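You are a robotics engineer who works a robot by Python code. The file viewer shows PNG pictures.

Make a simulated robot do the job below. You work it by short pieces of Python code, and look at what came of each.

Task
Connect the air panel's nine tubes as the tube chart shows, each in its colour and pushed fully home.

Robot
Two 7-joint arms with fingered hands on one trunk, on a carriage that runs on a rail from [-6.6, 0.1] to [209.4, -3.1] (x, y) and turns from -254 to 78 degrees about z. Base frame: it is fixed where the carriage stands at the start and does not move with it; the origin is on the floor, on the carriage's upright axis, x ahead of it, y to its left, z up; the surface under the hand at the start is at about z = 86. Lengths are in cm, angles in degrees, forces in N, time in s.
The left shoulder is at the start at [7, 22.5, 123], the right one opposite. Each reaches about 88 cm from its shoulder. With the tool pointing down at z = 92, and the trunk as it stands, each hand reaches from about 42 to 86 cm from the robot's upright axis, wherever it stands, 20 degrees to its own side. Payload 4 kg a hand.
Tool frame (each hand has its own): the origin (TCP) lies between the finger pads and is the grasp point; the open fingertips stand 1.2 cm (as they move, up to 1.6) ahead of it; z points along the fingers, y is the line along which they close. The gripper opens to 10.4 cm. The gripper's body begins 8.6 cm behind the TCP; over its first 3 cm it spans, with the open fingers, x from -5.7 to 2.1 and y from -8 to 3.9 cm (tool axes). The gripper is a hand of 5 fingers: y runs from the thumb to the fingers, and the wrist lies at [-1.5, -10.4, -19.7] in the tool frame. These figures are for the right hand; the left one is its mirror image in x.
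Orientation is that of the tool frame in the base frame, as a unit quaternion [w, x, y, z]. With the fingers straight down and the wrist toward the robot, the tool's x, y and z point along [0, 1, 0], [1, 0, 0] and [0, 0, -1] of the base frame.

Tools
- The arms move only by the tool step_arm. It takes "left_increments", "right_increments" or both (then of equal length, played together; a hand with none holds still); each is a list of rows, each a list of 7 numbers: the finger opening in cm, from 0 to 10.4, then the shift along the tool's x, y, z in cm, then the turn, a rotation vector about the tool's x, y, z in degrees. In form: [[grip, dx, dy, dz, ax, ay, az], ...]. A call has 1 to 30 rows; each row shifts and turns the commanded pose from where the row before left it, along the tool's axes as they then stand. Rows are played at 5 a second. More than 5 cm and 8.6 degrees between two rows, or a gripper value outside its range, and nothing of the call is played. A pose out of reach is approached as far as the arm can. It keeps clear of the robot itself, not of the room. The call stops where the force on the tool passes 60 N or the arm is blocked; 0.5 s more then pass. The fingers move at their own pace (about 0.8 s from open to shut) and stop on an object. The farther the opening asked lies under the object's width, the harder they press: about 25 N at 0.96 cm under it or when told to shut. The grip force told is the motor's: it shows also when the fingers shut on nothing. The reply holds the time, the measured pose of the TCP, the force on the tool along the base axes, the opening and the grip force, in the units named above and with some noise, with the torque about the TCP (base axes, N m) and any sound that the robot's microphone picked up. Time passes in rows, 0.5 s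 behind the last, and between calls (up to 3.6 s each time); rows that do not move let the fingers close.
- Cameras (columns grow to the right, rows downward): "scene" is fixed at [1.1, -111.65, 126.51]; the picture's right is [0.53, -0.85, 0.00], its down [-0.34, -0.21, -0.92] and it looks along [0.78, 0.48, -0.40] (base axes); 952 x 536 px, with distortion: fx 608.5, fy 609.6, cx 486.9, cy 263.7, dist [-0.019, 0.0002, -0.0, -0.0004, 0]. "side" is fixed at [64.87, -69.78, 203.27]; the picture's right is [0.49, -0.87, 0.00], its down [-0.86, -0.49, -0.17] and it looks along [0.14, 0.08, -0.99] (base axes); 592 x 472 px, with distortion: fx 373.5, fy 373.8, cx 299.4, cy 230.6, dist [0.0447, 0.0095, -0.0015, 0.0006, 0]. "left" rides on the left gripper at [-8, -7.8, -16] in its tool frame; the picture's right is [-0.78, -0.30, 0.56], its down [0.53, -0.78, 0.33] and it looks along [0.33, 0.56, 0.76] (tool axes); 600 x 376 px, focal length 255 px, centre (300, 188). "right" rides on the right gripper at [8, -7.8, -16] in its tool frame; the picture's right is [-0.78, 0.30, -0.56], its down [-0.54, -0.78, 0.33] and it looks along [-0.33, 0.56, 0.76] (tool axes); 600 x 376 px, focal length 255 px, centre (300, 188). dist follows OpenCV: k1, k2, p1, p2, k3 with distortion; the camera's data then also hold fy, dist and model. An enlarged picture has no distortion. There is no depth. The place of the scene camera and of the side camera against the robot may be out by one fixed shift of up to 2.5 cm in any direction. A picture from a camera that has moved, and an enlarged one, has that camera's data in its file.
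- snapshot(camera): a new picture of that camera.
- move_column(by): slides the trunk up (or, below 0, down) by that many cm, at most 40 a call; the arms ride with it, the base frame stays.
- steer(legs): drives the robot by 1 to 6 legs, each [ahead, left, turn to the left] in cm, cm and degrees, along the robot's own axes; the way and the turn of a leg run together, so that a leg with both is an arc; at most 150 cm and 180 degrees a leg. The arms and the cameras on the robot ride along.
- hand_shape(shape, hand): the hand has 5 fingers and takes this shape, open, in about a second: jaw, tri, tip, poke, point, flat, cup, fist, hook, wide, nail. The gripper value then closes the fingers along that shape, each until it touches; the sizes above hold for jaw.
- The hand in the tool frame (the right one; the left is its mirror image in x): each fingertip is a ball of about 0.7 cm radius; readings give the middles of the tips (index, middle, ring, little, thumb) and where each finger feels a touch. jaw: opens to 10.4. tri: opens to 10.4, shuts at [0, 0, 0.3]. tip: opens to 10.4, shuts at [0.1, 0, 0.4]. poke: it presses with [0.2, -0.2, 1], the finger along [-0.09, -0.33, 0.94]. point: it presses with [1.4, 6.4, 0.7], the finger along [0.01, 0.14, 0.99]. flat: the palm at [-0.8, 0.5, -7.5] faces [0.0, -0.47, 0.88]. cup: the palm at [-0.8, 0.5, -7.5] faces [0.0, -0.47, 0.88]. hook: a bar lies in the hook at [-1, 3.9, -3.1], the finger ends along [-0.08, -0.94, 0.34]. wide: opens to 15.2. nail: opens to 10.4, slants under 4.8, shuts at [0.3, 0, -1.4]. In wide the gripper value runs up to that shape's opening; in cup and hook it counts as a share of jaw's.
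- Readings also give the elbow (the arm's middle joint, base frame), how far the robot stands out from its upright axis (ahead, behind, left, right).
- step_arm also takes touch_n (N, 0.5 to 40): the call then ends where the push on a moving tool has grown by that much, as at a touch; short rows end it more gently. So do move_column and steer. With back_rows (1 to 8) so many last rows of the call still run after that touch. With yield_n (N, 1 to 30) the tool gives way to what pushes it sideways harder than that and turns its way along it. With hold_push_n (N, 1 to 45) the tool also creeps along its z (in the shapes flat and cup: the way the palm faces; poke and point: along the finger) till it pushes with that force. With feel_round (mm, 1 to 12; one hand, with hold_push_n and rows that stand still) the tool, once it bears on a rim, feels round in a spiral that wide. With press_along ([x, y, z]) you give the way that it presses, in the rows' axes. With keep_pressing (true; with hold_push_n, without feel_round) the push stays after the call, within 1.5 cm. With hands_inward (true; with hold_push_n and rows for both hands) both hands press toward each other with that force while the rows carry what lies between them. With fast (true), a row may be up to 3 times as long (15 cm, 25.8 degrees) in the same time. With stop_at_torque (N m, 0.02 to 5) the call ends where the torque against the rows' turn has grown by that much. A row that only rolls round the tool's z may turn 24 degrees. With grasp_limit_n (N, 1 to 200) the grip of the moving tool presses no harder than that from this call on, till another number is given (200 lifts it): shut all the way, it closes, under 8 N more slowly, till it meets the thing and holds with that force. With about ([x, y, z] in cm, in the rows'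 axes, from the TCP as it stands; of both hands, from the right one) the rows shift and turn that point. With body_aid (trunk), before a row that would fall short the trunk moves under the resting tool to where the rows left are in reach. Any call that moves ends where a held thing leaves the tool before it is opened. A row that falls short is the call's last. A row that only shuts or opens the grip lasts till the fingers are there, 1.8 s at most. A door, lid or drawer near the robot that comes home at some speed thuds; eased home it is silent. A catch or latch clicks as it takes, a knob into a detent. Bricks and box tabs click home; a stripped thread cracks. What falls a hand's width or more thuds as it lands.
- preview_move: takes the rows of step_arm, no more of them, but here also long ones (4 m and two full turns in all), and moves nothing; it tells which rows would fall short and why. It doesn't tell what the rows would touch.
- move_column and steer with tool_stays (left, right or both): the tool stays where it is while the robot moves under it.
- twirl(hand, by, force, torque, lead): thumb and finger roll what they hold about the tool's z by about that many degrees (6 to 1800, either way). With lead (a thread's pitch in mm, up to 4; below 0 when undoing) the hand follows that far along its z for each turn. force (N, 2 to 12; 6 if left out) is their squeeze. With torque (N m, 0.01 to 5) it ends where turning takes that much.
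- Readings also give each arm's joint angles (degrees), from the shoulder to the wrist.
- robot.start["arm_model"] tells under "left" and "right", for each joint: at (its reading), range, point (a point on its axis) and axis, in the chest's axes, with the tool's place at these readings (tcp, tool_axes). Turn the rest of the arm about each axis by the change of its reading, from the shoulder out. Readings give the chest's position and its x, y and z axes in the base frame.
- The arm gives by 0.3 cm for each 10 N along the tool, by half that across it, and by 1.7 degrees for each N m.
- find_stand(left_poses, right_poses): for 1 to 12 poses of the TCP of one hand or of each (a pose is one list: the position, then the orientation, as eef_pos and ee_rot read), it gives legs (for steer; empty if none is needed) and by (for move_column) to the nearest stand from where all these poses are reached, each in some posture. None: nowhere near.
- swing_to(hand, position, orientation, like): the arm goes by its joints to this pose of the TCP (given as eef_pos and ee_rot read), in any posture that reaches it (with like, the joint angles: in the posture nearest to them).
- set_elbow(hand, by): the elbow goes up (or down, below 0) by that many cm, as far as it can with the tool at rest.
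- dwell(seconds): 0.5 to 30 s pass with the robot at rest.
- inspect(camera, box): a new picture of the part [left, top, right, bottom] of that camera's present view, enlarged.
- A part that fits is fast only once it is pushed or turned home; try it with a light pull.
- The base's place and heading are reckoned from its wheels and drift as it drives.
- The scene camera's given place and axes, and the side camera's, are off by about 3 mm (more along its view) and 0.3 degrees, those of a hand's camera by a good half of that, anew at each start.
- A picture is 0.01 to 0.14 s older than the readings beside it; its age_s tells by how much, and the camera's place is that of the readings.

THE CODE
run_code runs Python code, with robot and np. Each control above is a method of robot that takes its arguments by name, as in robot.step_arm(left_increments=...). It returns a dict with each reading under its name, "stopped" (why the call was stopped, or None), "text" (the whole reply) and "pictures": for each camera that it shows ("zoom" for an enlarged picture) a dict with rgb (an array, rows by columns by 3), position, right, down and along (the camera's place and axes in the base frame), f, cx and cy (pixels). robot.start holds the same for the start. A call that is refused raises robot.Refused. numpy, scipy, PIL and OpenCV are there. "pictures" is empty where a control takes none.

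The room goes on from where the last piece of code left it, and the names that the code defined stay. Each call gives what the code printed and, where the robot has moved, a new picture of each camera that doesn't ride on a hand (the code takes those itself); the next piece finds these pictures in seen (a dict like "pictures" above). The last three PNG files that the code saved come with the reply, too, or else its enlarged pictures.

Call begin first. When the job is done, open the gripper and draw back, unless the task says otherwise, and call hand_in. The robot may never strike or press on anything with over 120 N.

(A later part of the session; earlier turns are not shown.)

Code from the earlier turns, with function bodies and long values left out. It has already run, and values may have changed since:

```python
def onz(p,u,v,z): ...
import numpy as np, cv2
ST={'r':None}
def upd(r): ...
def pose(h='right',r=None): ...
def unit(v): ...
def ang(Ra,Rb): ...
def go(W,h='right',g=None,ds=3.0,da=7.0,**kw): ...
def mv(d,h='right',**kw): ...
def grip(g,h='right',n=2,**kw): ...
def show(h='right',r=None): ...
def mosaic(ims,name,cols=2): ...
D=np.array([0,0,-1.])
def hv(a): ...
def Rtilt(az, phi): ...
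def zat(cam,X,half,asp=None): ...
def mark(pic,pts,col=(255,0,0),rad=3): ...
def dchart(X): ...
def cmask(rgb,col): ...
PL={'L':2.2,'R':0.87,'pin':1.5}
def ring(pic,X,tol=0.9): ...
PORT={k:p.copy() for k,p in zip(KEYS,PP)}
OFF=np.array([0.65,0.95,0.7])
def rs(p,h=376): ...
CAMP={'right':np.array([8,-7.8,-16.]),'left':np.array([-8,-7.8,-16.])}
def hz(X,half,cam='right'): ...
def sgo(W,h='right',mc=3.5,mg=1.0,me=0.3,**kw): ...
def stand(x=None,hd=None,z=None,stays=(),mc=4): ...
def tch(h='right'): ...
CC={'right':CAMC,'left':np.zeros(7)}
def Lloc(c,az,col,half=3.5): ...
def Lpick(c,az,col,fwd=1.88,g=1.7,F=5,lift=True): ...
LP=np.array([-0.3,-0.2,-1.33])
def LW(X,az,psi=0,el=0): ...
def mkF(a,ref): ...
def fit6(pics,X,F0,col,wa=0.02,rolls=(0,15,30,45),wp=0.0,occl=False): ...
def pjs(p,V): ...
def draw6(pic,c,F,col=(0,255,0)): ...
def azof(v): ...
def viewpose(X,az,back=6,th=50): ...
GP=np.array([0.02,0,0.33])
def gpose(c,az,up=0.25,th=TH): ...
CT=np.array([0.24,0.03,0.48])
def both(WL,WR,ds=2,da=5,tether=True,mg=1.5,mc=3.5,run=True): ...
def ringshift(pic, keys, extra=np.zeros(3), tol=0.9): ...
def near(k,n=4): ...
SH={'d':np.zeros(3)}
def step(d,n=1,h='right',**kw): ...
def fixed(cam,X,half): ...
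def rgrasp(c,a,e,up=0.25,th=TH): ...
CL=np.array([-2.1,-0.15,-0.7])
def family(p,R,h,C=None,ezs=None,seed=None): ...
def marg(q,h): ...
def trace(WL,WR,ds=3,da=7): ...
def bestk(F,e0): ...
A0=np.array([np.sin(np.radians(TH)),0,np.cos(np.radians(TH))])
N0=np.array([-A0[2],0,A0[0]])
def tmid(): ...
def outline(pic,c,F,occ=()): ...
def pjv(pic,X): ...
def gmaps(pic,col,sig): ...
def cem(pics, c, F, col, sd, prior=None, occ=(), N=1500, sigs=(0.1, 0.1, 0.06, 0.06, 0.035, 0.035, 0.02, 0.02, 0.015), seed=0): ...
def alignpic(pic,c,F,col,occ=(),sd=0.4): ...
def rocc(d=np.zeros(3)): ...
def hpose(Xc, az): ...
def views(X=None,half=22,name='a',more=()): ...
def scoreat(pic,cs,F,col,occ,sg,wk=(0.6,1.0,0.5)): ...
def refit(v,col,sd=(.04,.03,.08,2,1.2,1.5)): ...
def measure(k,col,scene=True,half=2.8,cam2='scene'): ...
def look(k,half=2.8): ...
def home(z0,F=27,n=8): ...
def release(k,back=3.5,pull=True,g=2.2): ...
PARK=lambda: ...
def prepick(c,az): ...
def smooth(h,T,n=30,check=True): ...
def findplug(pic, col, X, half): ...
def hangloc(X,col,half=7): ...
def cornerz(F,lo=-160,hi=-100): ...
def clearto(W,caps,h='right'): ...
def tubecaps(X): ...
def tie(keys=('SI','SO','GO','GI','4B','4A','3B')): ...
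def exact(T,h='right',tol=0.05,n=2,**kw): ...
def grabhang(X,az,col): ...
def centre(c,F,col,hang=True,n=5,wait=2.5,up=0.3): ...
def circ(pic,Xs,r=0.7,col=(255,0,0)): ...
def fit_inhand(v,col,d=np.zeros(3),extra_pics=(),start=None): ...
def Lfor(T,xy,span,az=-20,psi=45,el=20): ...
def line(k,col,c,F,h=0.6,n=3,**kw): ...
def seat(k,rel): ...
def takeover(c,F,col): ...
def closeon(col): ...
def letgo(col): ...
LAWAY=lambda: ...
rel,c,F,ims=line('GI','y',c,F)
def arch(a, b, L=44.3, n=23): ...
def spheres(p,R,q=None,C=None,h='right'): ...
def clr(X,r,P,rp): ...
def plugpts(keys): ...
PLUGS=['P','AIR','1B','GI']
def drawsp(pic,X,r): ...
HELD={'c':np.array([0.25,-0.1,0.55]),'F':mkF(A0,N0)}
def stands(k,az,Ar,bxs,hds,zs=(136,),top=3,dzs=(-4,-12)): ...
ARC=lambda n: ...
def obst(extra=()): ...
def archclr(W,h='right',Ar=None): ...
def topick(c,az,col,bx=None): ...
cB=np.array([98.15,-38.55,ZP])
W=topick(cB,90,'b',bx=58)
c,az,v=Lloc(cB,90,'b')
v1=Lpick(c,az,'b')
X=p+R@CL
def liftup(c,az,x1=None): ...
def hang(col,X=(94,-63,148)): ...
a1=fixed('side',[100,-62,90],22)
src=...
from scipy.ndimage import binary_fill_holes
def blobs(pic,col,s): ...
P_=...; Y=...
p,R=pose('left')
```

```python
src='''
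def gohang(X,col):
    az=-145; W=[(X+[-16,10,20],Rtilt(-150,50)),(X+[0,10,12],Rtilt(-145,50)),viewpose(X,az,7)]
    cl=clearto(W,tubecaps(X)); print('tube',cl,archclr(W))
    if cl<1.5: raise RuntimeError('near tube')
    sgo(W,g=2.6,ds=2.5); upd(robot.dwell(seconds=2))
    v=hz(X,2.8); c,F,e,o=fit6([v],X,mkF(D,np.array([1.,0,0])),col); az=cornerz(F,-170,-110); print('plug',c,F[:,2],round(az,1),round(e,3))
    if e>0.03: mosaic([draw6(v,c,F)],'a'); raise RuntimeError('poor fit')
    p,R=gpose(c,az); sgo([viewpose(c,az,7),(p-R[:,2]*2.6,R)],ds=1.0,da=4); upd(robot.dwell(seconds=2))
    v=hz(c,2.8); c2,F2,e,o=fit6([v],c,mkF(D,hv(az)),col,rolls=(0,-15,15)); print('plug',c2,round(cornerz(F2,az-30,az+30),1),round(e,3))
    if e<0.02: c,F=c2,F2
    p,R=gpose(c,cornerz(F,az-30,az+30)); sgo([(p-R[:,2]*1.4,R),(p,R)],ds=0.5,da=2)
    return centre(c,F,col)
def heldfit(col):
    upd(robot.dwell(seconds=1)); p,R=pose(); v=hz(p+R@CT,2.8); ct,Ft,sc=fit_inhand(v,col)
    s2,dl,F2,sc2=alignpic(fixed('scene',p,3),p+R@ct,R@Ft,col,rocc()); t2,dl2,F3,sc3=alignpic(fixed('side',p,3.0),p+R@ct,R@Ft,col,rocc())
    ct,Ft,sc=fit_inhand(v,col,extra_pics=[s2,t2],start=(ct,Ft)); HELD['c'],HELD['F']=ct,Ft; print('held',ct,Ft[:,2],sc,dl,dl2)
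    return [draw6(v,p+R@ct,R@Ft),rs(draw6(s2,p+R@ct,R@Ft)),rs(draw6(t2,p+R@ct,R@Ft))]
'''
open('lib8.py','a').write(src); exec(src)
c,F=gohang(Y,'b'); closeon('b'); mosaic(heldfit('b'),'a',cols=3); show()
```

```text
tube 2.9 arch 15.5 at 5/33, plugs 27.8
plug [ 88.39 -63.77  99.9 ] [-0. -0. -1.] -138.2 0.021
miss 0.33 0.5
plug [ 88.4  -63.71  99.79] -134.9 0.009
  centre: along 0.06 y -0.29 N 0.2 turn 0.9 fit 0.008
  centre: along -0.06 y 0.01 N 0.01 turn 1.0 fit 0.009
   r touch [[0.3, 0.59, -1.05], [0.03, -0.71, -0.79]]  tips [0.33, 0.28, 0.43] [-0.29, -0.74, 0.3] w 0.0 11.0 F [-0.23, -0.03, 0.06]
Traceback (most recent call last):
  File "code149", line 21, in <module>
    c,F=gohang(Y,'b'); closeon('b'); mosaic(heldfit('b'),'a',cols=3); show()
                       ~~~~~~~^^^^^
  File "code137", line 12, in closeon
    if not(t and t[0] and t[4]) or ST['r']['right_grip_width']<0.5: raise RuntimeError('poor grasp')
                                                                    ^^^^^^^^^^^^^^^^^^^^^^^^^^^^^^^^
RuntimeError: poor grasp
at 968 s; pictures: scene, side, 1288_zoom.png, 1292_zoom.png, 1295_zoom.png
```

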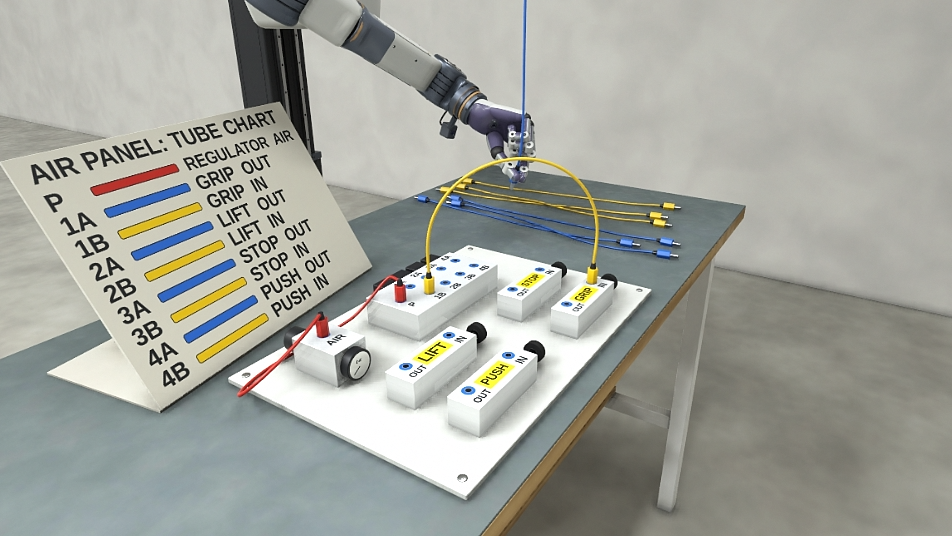

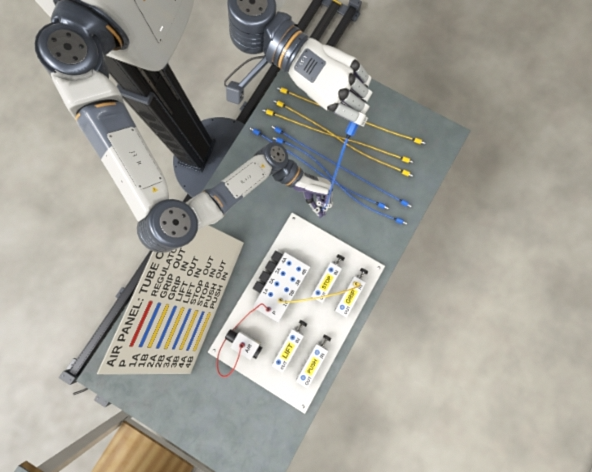

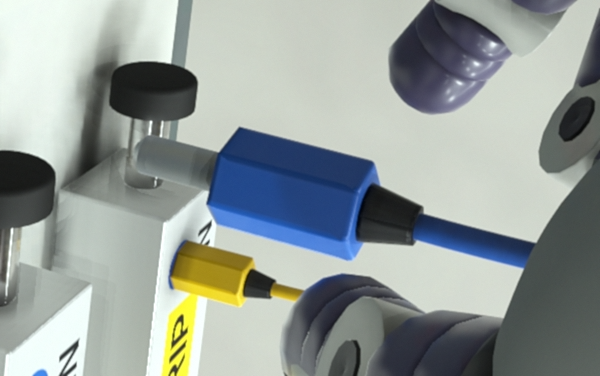

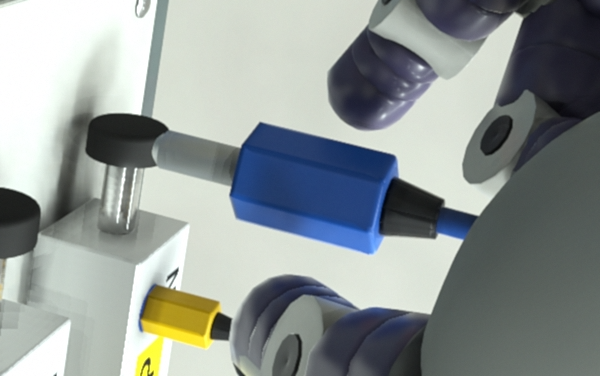

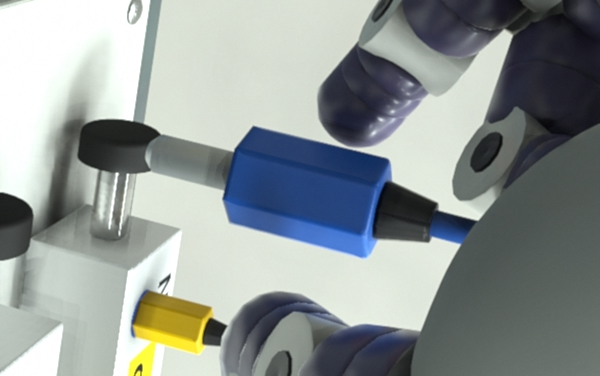

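```python
grip(2.6,n=3); upd(robot.dwell(seconds=5)); p,R=pose()
v=hz(c,2.8); c,F,e1,o=fit6([v],c,F,'b',rolls=(0,-20,20)); print('in tool',R.T@(c-p),'N',(R.T@(c-p)-GP)@N0,azof(bestk(F,R@N0)),azof(R@N0),e1)
f=np.array(ST['r']['right_fingertips']); print(f[[0,4]]); T_=[p+R@f[0],p+R@f[4]]
t=fixed('side',p,3.0); s=fixed('scene',p,3.2); m=cmask(v['rgb'],'b')
mosaic([circ(draw6(v,c,F),T_),np.stack([m*255]*3,2),circ(draw6(t,c,F),T_),rs(circ(draw6(s,c,F),T_),476)],'a')
```

```text
in tool [0.19 0.01 0.47] N -0.0034534574779398752 -151.75870692622726 -134.68071812771663 0.008650213897198007
[[ 0.03  2.01  0.37]
 [-0.03 -2.11  0.29]]
at 975 s; pictures: scene, side, a.png
```

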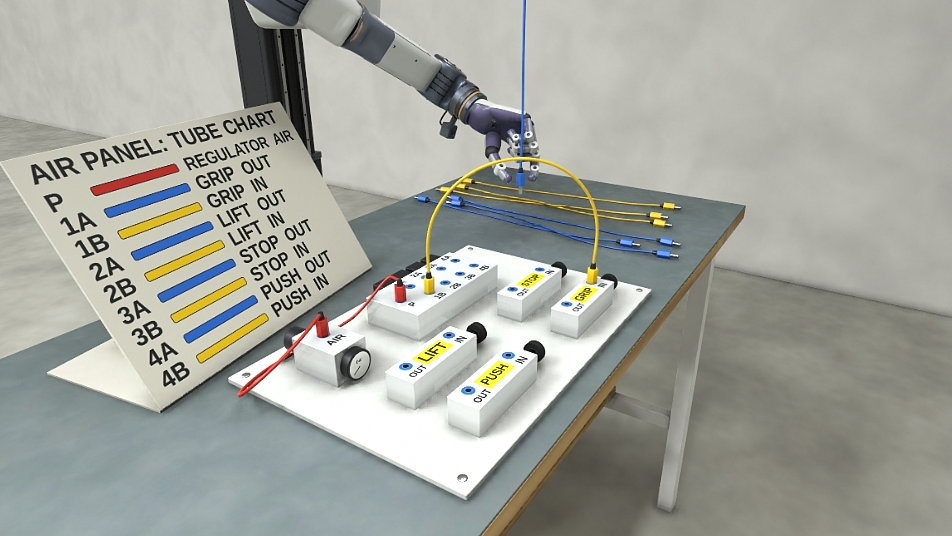

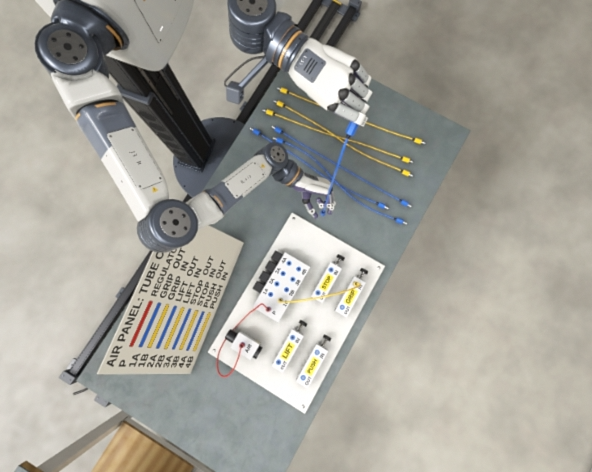

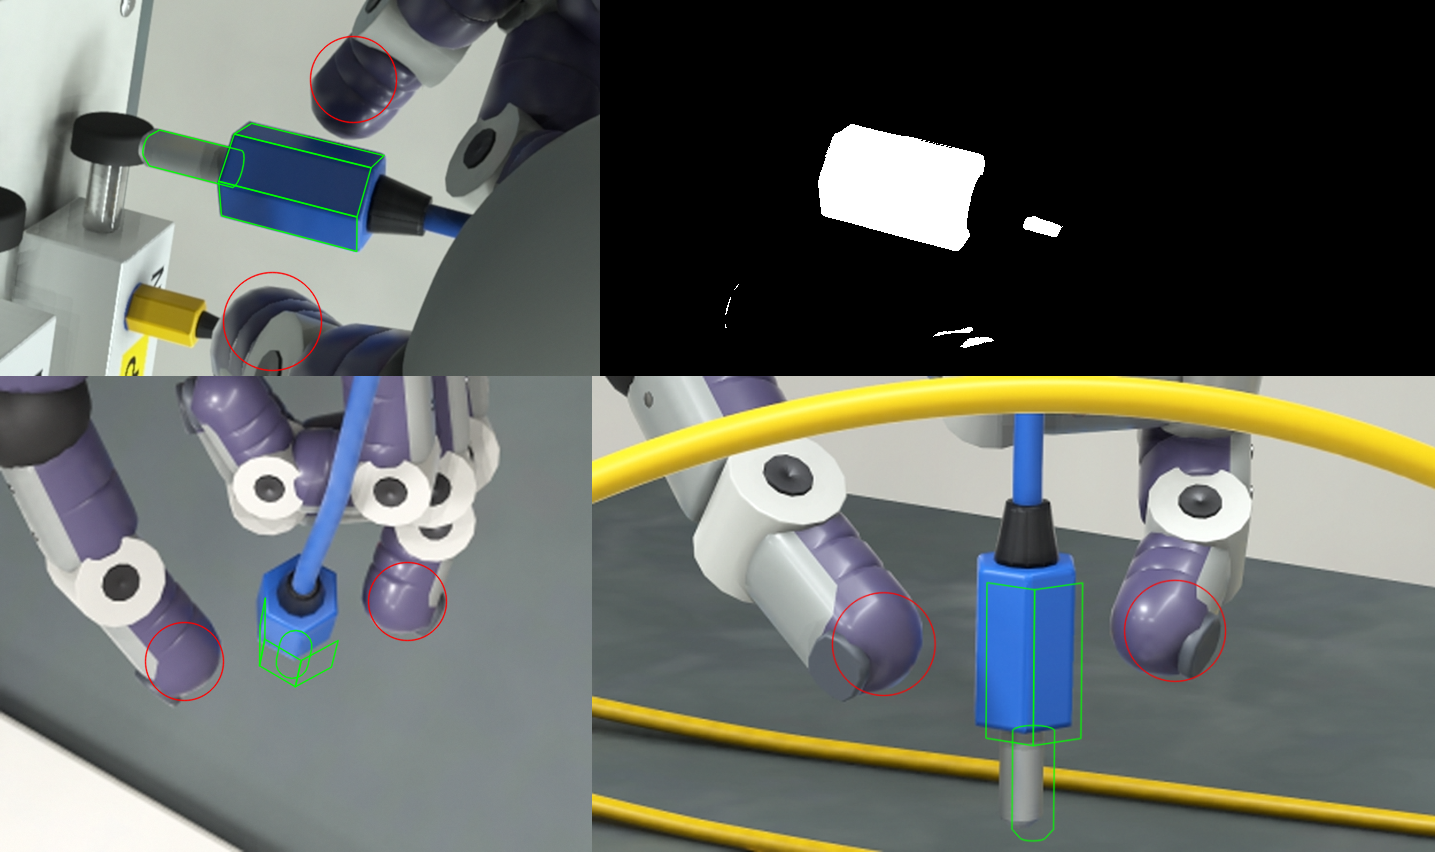

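```python
src='''
CC['right']=np.array([0.12+0.065,0.04-0.256,-0.3+0.05,0.13,-0.27,-0.08,0])
KD={'b':0.984,'y':0.99,'r':0.99}
def rfit(c,F,col,rolls=(0,-15,15),wa=0.02):
    v=hz(c,2.8); o=v['position']; c,F,e,_=fit6([v],o+(c-o)/KD[col],F,col,rolls=rolls,wa=wa)
    if e>0.03: mosaic([draw6(v,c,F)],'a'); raise RuntimeError('poor fit %.3f'%e)
    return o+(c-o)*KD[col],F,e
def sideN(c,col):
    p,R=pose(); t=fixed('side',c,3.0); B=blobs(t,col,t['f']/((c-t['position'])@t['along']))
    if not B: return None
    u=pjs(t,c)[0]; b=min(B,key=lambda b:np.linalg.norm(b-u)); Y=onz(t,b[0],b[1],c[2]); d=R.T@(Y-c); return round(float(d[1]),2),round(float(d@N0),2)
def centre(c,F,col,hang=True,n=6,wait=2.5,up=0.35):
    want=GP+A0*up+N0*0.03+[0,0.03,0]
    for i in range(n):
        upd(robot.dwell(seconds=wait)); p,R=pose(); c,F,e1=rfit(c,F,col,wa=0.02 if hang else 0.005); er=R.T@(c-p)-want
        T=rgrasp(c,D if hang else F[:,2],bestk(F,R@N0)); da=ang(R,T[1])
        print('  centre: along',round(er@A0,2),'y',round(er[1],2),'N',round(er@N0,2),'turn',round(da,1),'fit',round(e1,3),'top view says',sideN(c,col) if hang else '')
        if abs(er@A0)<0.12 and abs(er[1])<0.15 and abs(er@N0)<0.09 and da<5: return c,F
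        if da>=5: go([(c-T[1]@want,T[1])],ds=0.5,da=2)
        else: step(R@er*0.9,n=3)
    raise RuntimeError('not centred')
def fit_inhand(v,col,d=np.zeros(3),extra_pics=(),start=None):
    p,R=pose(); f=np.array(ST['r']['right_fingertips']); m=(f[0]+f[4])/2; m[[0,2]]=(m[[0,2]]+[0.08,0.3])/2; M=p+d+R@m
    def prior(cs,G):
        g=np.einsum('nij,ni->nj',G,M-cs); return (g[:,1]/0.1)**2+((g[:,0]+0.03)/0.06)**2
    c0,F0,sd=(M+R@A0*0.3,R@mkF(A0,N0),[.1,.15,.2,6,5,4]) if start is None else (p+d+R@start[0],R@start[1],[.08,.05,.1,3,3,3])
    c,F,sc=cem([v]+list(extra_pics),c0,F0,col,sd,prior,occ=rocc(d))
    return R.T@(c-p-d),R.T@F,sc
'''
open('lib8.py','a').write(src); exec(src)
c,F=centre(c,F,'b'); t=fixed('side',c,3); closeon('b'); mosaic(heldfit('b')+[rs(t)],'a'); show()
```

```text
centre: along -0.22 y 0.08 N -0.46 turn 16.2 fit 0.008 top view says (0.0, -0.04)
  centre: along 0.02 y 0.21 N -0.17 turn 1.7 fit 0.008 top view says (-0.12, -0.02)
  centre: along -0.0 y -0.1 N 0.17 turn 2.4 fit 0.009 top view says (-0.14, -0.02)
  centre: along -0.04 y -0.08 N 0.09 turn 2.7 fit 0.009 top view says (-0.11, -0.1)
  centre: along -0.01 y 0.02 N -0.22 turn 2.3 fit 0.009 top view says (-0.07, 0.04)
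  centre: along -0.06 y -0.06 N 0.08 turn 2.4 fit 0.009 top view says (-0.1, -0.02)
STOPPED: stopped in row 2 (right hand): the held thing left the tool; the commanded pose is now the measured one
   r touch None  tips [0.37, 0.17, 0.44] [-0.34, -0.48, 0.25] w 0.02 25.0 F [0.22, 0.29, -0.15]
Traceback (most recent call last):
  File "code151", line 31, in <module>
    c,F=centre(c,F,'b'); t=fixed('side',c,3); closeon('b'); mosaic(heldfit('b')+[rs(t)],'a'); show()
                                              ~~~~~~~^^^^^
  File "code137", line 11, in closeon
    tch(); t=ST['r']['right_touch']
             ~~~~~~~^^^^^^^^^^^^^^^
KeyError: 'right_touch'
at 1001 s; pictures: scene, side, 1329_zoom.png, 1330_zoom.png, 1331_zoom.png
```

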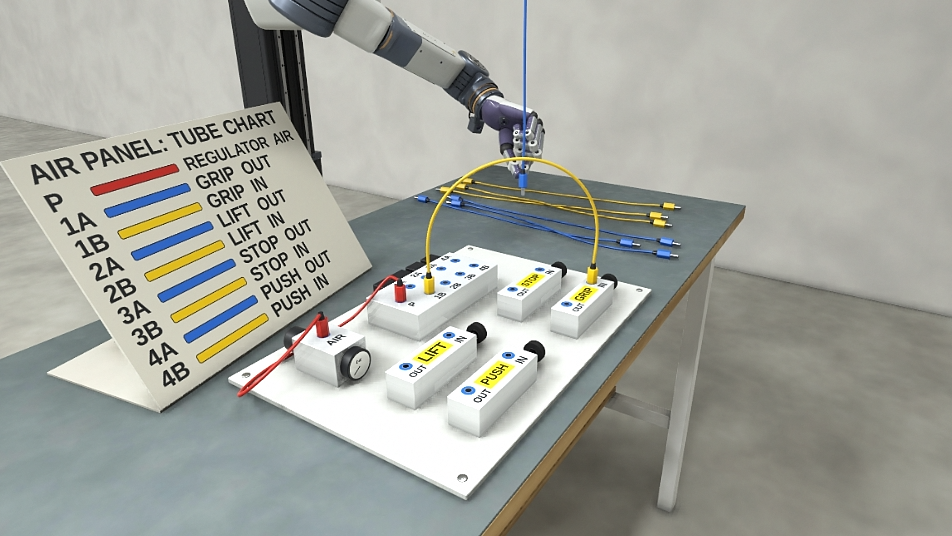

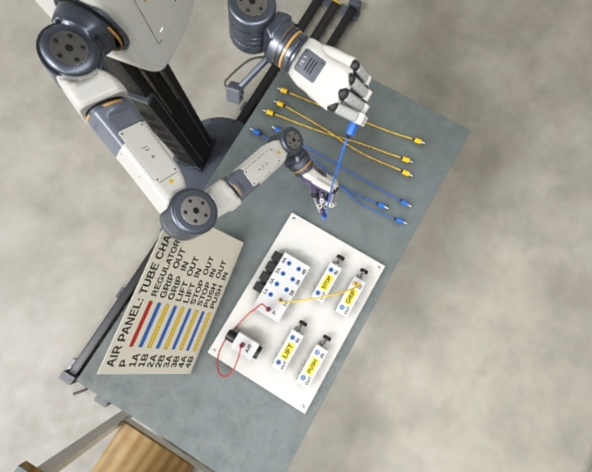

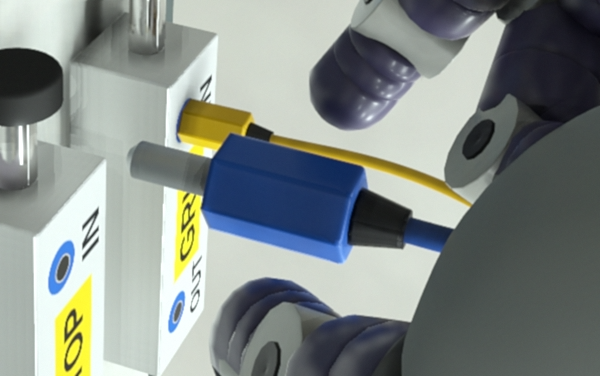

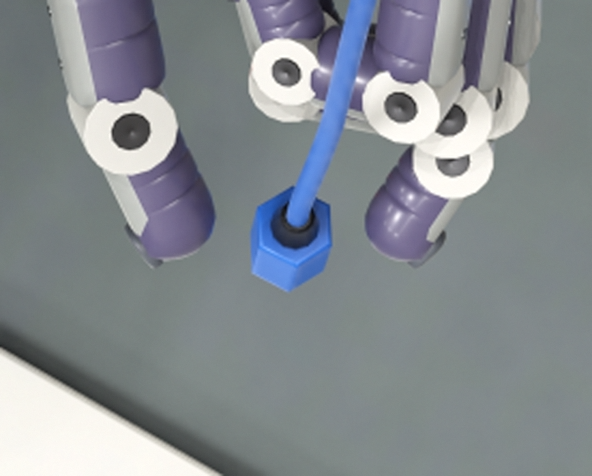

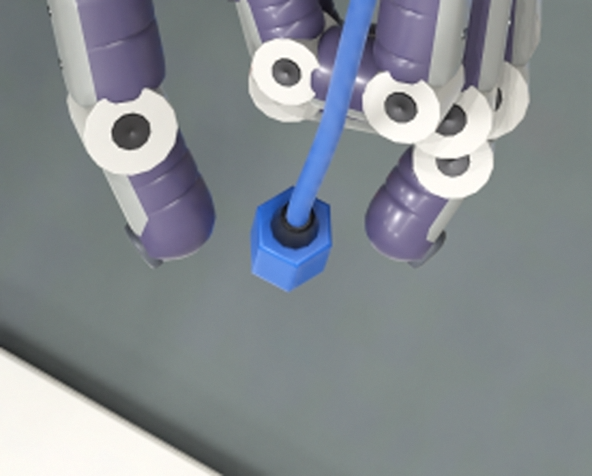

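```python
src='''
def centre(c,F,col,hang=True,n=7,wait=2.5,up=0.35,N=-0.15):
    want=GP+A0*up+N0*N+[0,0.03,0]
    for i in range(n):
        upd(robot.dwell(seconds=wait)); p,R=pose(); c,F,e1=rfit(c,F,col,wa=0.02 if hang else 0.005); er=R.T@(c-p)-want
        T=rgrasp(c,D if hang else F[:,2],bestk(F,R@N0)); da=ang(R,T[1])
        print('  centre: along',round(er@A0,2),'y',round(er[1],2),'N',round(er@N0,2),'turn',round(da,1),'fit',round(e1,3),'top',sideN(c,col) if hang else '')
        if abs(er@A0)<0.13 and abs(er[1])<0.17 and abs(er@N0)<0.1 and da<5: return c,F
        if da>=5: go([(c-T[1]@want,T[1])],ds=0.5,da=2)
        else: step(R@er*(0.85 if np.linalg.norm(er)>0.35 else 0.55),n=3)
    raise RuntimeError('not centred')
def gripped():
    t=ST['r'].get('right_touch'); return bool(t and t[0] and t[4] and min(t[0][2],t[4][2])>-0.15 and ST['r']['right_grip_width']>0.4)
def closeon(col,pics=None):
    grip(1.9)
    for F_ in (3,6,12,18,25):
        grip(0,n=2,grasp_limit_n=F_)
        if pics is not None: pics.append(rs(fixed('side',pose()[0],2.2),300)); tch()
        if not gripped(): tch(); print('slipped at',F_); return False
    tch(); return True
'''
open('lib8.py','a').write(src); exec(src)
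grip(2.6,n=3); upd(robot.dwell(seconds=6)); c,F=centre(c,F,'b'); pics=[rs(fixed('side',pose()[0],2.2),300)]; ok=closeon('b',pics); mosaic(pics,'b',cols=3)
if ok: mosaic(heldfit('b'),'a',cols=3)
```

```text
centre: along -0.06 y -0.05 N 0.4 turn 9.8 fit 0.008 top (-0.1, -0.03)
  centre: along 0.31 y -0.01 N 0.03 turn 0.8 fit 0.009 top (0.01, -0.1)
  centre: along -0.01 y 0.13 N -0.08 turn 1.8 fit 0.009 top (-0.11, -0.05)
   r touch [[0.07, 0.59, 0.42], [-0.06, -0.74, 0.42]]  tips [0.12, 1.0, 0.5] [0.01, -1.33, 0.31] w 0.61 2.6 F [-0.03, 0.25, 0.14]
   r touch [[0.11, 0.66, 0.47], [0.08, -0.71, 0.32]]  tips [0.16, 1.1, 0.48] [0.01, -1.33, 0.31] w 0.69 6.0 F [-0.04, 0.05, 0.14]
   r touch [[0.12, 0.63, 0.42], [-0.04, -0.69, 0.28]]  tips [0.08, 0.97, 0.39] [0.02, -1.16, 0.3] w 0.61 11.9 F [-0.34, 0.11, 0.49]
   r touch [[0.08, 0.54, 0.37], [-0.03, -0.71, 0.3]]  tips [0.08, 0.97, 0.39] [0.02, -1.16, 0.3] w 0.62 18.2 F [-0.27, 0.15, 0.03]
   r touch [[0.12, 0.65, 0.46], [0.04, -0.69, 0.31]]  tips [0.08, 0.97, 0.39] [-0.01, -1.08, 0.29] w 0.55 24.9 F [-0.17, 0.02, 0.12]
   r touch [[0.12, 0.65, 0.46], [0.04, -0.69, 0.31]]  tips [0.08, 0.97, 0.39] [-0.01, -1.08, 0.29] w 0.55 24.9 F [-0.17, 0.02, 0.12]
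held [0.36 0.11 0.62] [ 0.76 -0.07  0.65] [[0.44, 0.53, 0.54], [0.61, 0.39, 0.44], [0.74, None, None]] [-0.13  0.33  0.22] [0.05 0.32 0.03]
at 1025 s; pictures: scene, side, b.png, a.png
```

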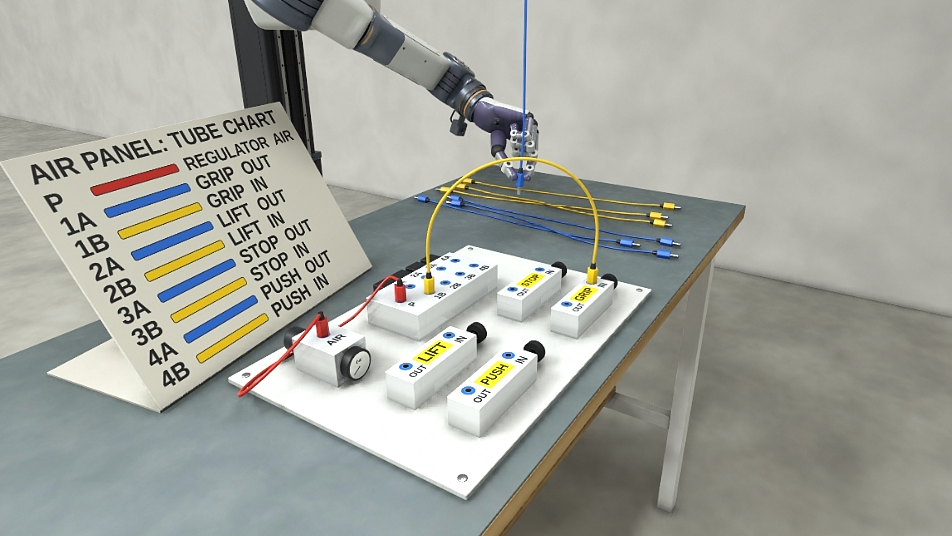

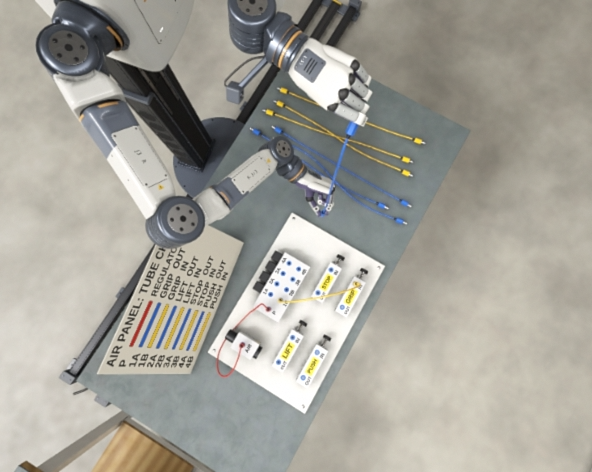

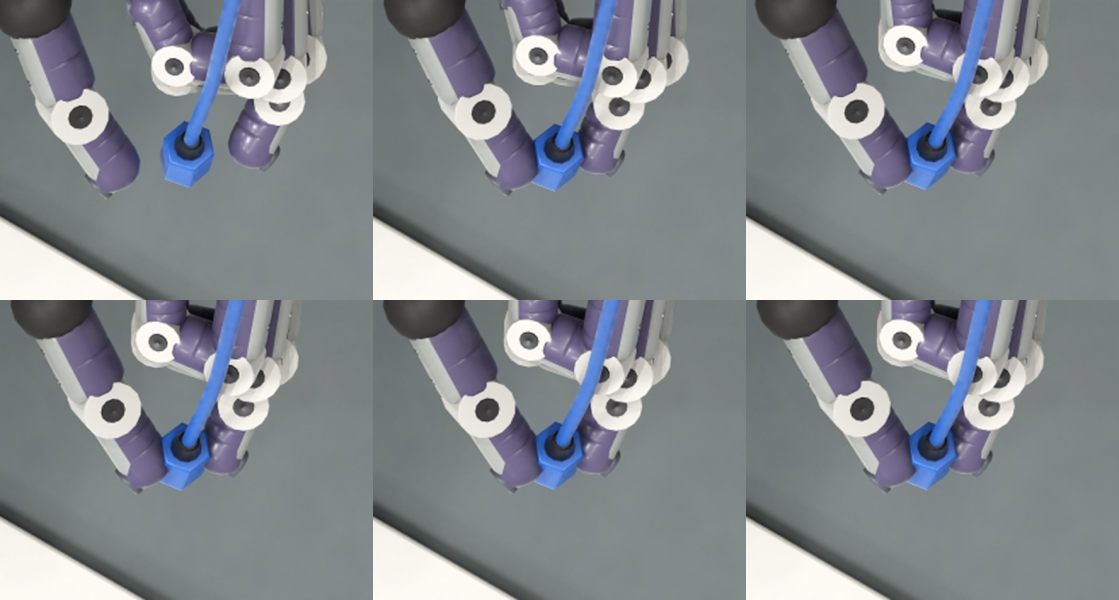

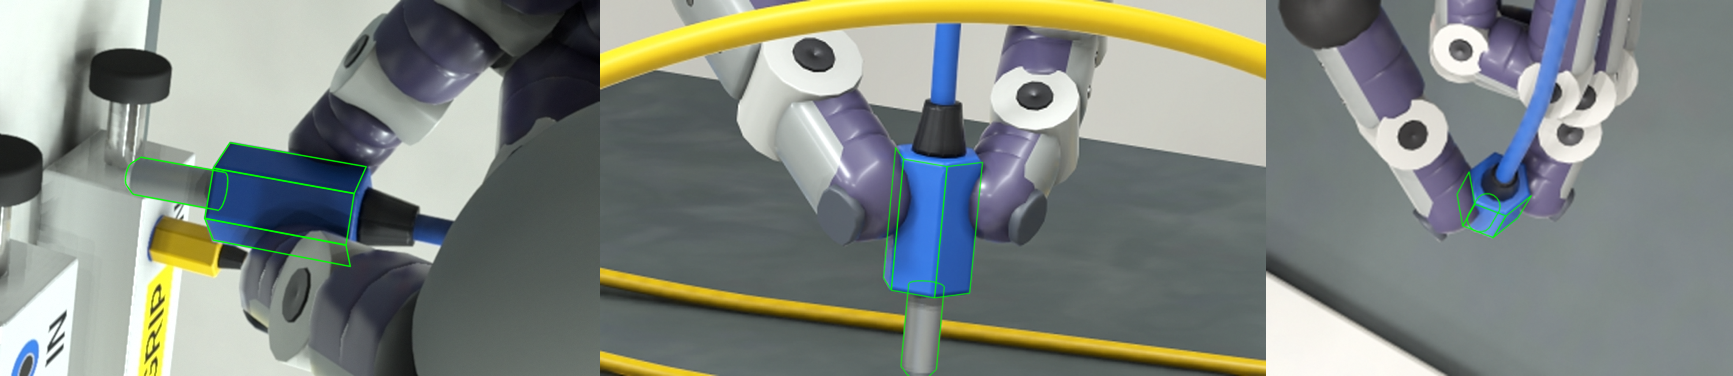

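```python
src='''
def raydepth(dl_side):
    p,R=pose(); ray_=unit(R@(HELD['c']-CAMP['right'])); h=ray_*[1,1,0]; t=float(dl_side@h/(h@h)); HELD['c']=HELD['c']+R.T@ray_*np.clip(t,-0.4,0.4); print('depth fix',round(t,2),HELD['c'])
def carry1(k,az,xy=(88,-72),run=True):
    p,R=pose(); c=p+R@HELD['c']; az0=azof(R@N0); az0=az0 if az0<0 else az0-360; T=PORT[k]-SH['d']
    W=[hpose(c+[-2,0.5,0.3],az0),hpose((c+T)/2*[1,1,0]+[0,0,100],(az0+az)/2),hpose(T+[2,0.8,7.2],az),hpose(T+[0,0,4.6],az)]
    WL=[Lfor(W[0],(93,-65),42,-12),Lfor(W[1],(91,-69),41,-16),Lfor(W[2],xy,40,-20),Lfor(W[3],xy,39,-22)]
    print(archclr(W),both(WL,W,run=False))
    if run: both(WL,W,tether=False,ds=1.5,da=4); upd(robot.dwell(seconds=1.5)); tch(); tch('left')
'''
open('lib8.py','a').write(src); exec(src)
raydepth(np.array([0.05,0.32,0.03])); SH['d']=np.zeros(3)
carry1('1A',-163,run=False)
p,R=hpose(PORT['1A']+[0,0,0.2],-163); X_,r_=spheres(p,R); print(min(dchart(x)-r for x,r in zip(X_,r_)))
```

```text
depth fix -0.32 [ 0.48 -0.01  0.35]
arch 1.0 at 22/22, plugs 1.8 {'chart': 4.7, 'err': 0.0, 'gap': 17.8, 'low': 99.3, 'span': 43.0}
4.86827373193441
at 1025 s; pictures: none, as the robot has not moved
```

```python
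carry1('1A',-163); rel,c,F,ims=measure('1A','b',half=3.2); views([68,-68,103],20,more=ims)
```

```text
arch 1.0 at 22/22, plugs 1.8 {'chart': 4.7, 'err': 0.0, 'gap': 17.8, 'low': 99.3, 'span': 43.0}
   r touch [[0.09, 0.61, 0.46], [0.08, -0.65, 0.37]]  tips [0.08, 0.97, 0.39] [0.09, -1.07, 0.29] w 0.5 25.9 F [-0.02, 0.13, -0.26]
   l touch [[-0.32, 0.02, -0.97], [-0.31, -0.45, -1.2]]  tips [-0.45, 0.51, -1.39] [-0.21, -0.98, -1.52] w 0.01 7.3 F [-0.2, -0.23, -0.23]
1A tip-port [-0.05  0.32  2.13] axis [ 0.01 -0.03 -1.  ] rings 1 1 d [-0.1   0.37  0.08] t -0.18 margin 5.9 in-hand [ 0.39 -0.05  0.34] [-0.09 -0.04 -0.01] [ 0.76 -0.04  0.65] [[0.45, 0.6, 0.43]]
at 1032 s; pictures: scene, side, a.png
```

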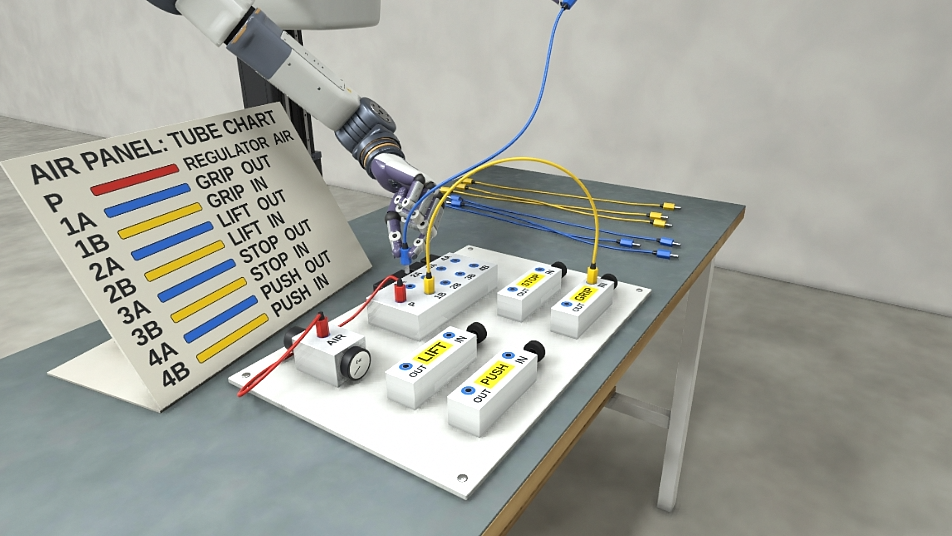

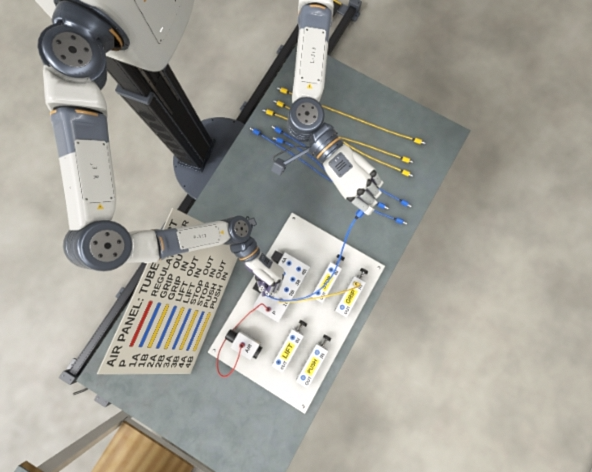

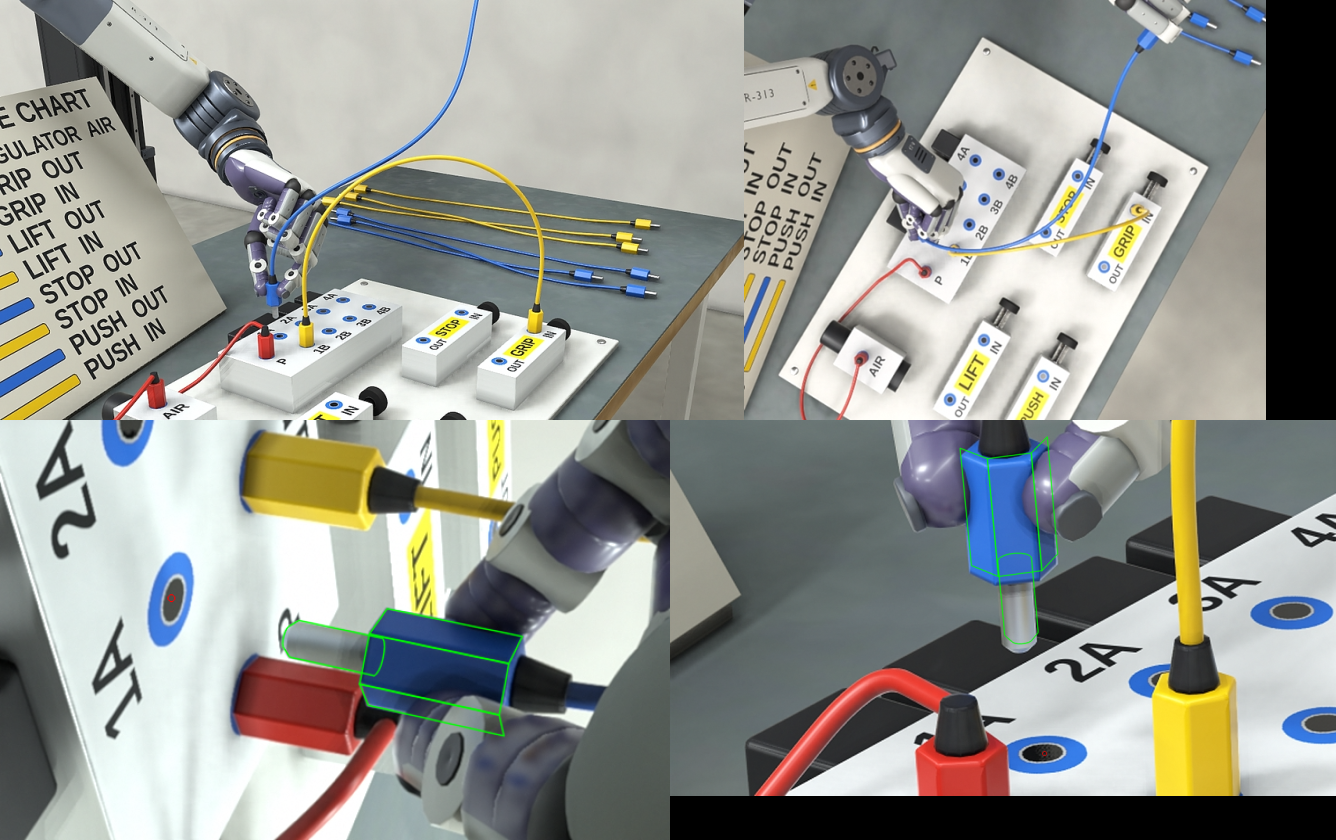

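```python
obs=[]
for k in PORT:
    if k in PLUGS: continue
    s=zat('scene',PORT[k]-OFF,2.6); q=dict(s); q['position']=s['position']+SH['s']; o=ring(q,PORT[k],0.6)
    if o: obs.append((k,s,pjs(q,o[0])[0])); print(k,o[0]-PORT[k],o[1:])
```

```text
1A [-0.01 -0.01  0.  ] (np.float64(0.7471131394114083), np.float64(0.03530588574314637), np.float64(0.00611929326986471))
3A [-0.09 -0.04  0.  ] (np.float64(0.7562915359091008), np.float64(0.008237480108583998), np.float64(0.04520569615391928))
4A [-0.15 -0.09  0.  ] (np.float64(0.7579432105320153), np.float64(0.007528909509672344), np.float64(0.07173235592591819))
2B [-0.09 -0.03  0.  ] (np.float64(0.7549775174808352), np.float64(0.005825533889883062), np.float64(0.048047993461640466))
3B [-0.06 -0.04  0.  ] (np.float64(0.7537059394075888), np.float64(0.006870007373413514), np.float64(0.029130749464024795))
4B [-0.02 -0.03  0.  ] (np.float64(0.7562569276905183), np.float64(0.005830030356338199), np.float64(0.01924958822867013))
LO [0.03 0.11 0.  ] (np.float64(0.7528897801911352), np.float64(0.005913366670044537), np.float64(0.08404525725652326))
LI [-0.02  0.06  0.  ] (np.float64(0.7523426443073986), np.float64(0.005730244358388927), np.float64(0.057437583688339705))
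PO [-0.05  0.07  0.  ] (np.float64(0.7531863642866778), np.float64(0.0058164130578743185), np.float64(0.08568221629053438))
PI [-0.01  0.04  0.  ] (np.float64(0.7516716190883317), np.float64(0.005812725186854289), np.float64(0.04257020789868099))
SO [ 0.01 -0.01  0.  ] (np.float64(0.7522038835118333), np.float64(0.006459076878473079), np.float64(0.016627878442668702))
SI [0.13 0.01 0.  ] (np.float64(0.7535972368371361), np.float64(0.006321002377057967), np.float64(0.0677529237410023))
GO [ 0.07 -0.01  0.  ] (np.float64(0.7535520433995497), np.float64(0.006301323086139374), np.float64(0.04335890173364945))
at 1032 s; pictures: 1387_zoom.png, 1388_zoom.png, 1389_zoom.png
```

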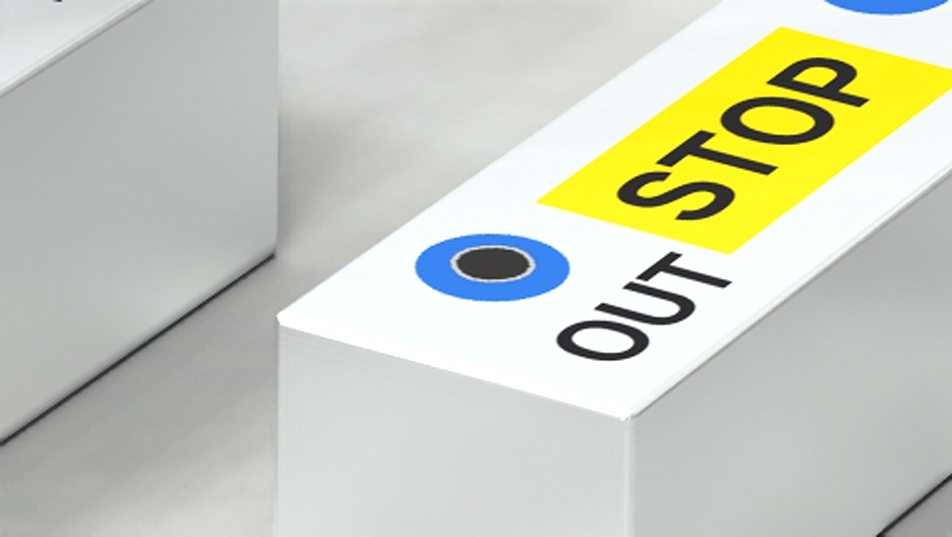

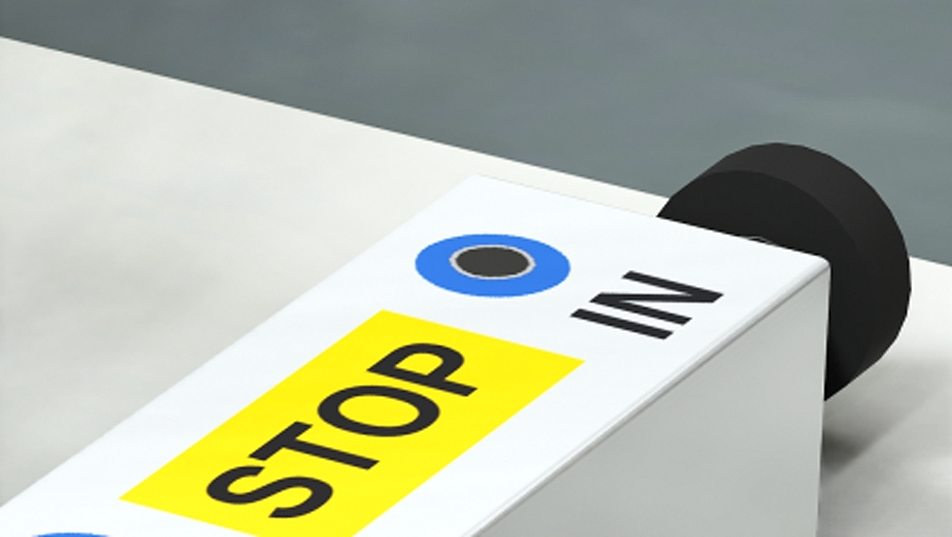

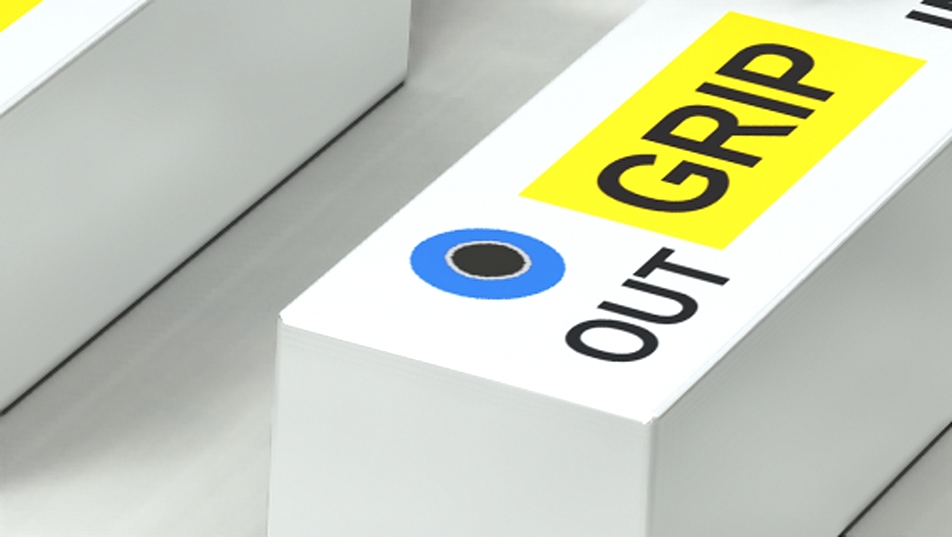

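```python
SS={}
for k,s,uv in obs: SS[k]=SH['s']-(onz({**s,'position':s['position']+SH['s']},uv[0],uv[1],PORT[k][2])-PORT[k])
SS['1A']=SS['2A']=(SS['2B']+SS['3A'])/2
src='''
def measure(k,col,scene=True,half=2.8):
    upd(robot.dwell(seconds=0.5)); p,R=pose(); X=p+R@HELD['c']; mid=(X+[0,0,1]+PORT[k]-SH['d'])/2
    v=hz(mid,half); ct,Ft,sc=refit(v,col); dc=ct-HELD['c']; HELD['c'],HELD['F']=ct,Ft
    q,used=ringshift(v,[j for j in near(k) if j not in PLUGS],SH['d'])
    if q is None: q=dict(v); q['shift']=SH['d']; q['position']=v['position']+SH['d']; print('NO RING')
    d=q['shift']; F=R@Ft; ray_=unit(PORT[k]-q['position']); t=0; mg=0
    s=zat('scene',mid+d-OFF,half); qs=dict(s); qs['position']=s['position']+SS[k]
    if scene:
        ts=np.arange(-0.6,0.601,0.02); cs=p+d+R@ct+ts[:,None]*ray_; lat=unit(np.cross(ray_,unit(PORT[k]-qs['position']))); dl=np.arange(-0.2,0.201,0.04)
        G=(cs[None]+dl[:,None,None]*lat).reshape(-1,3); sc2=scoreat(qs,G,F,col,rocc(d),0.03,wk=(1,1,0.5)).reshape(len(dl),-1)-0.5*(dl[:,None]/0.1)**2-0.5*(ts/0.3)**2
        j,i=np.unravel_index(sc2.argmax(),sc2.shape); t=ts[i]; mg=sc2[j,i]-sc2[:,np.abs(ts-t)>0.2].max()
        if mg<1: t=0
        d=d+t*ray_; q['position']=q['position']+t*ray_
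    SH['d']=d; c=p+d+R@ct; tip=c+F[:,2]*(PL['L']/2+PL['pin']); rel=tip-PORT[k]
    print(k,'tip-port',rel,'axis',F[:,2],'rings',used,'d',d,'t',round(t,2),'lat',round(dl[j],2) if scene else '','margin',round(mg,1),'in-hand',ct,Ft[:,2],sc)
    return rel,c-d,F,[mark(draw6(q,c,F),[PORT[k]]),rs(mark(draw6(qs,c,F),[PORT[k]]))]
'''
open('lib8.py','a').write(src); exec(src)
rel,c,F,ims0=measure('1A','b',half=3.2); mv([0,0,-1],'left'); rel,c,F,ims=line('1A','b',c,F); mosaic(ims0+ims,'a')
```

```text
1A tip-port [-0.17  0.22  2.06] axis [ 0.01 -0.03 -1.  ] rings ['1A'] d [-0.21  0.28  0.01] t 0.16 lat 0.0 margin 23.8 in-hand [ 0.38 -0.06  0.36] [ 0.76 -0.04  0.65] [[0.44, 0.61, 0.43]]
1A tip-port [0.04 0.08 0.64] axis [ 0.01  0.01 -1.  ] rings ['1A'] d [-0.1   0.33  0.01] t -0.02 lat 0.0 margin 20.7 in-hand [ 0.42 -0.08  0.4 ] [ 0.77 -0.05  0.64] [[0.48, 0.61, 0.46]]
at 1037 s; pictures: scene, side, a.png
```

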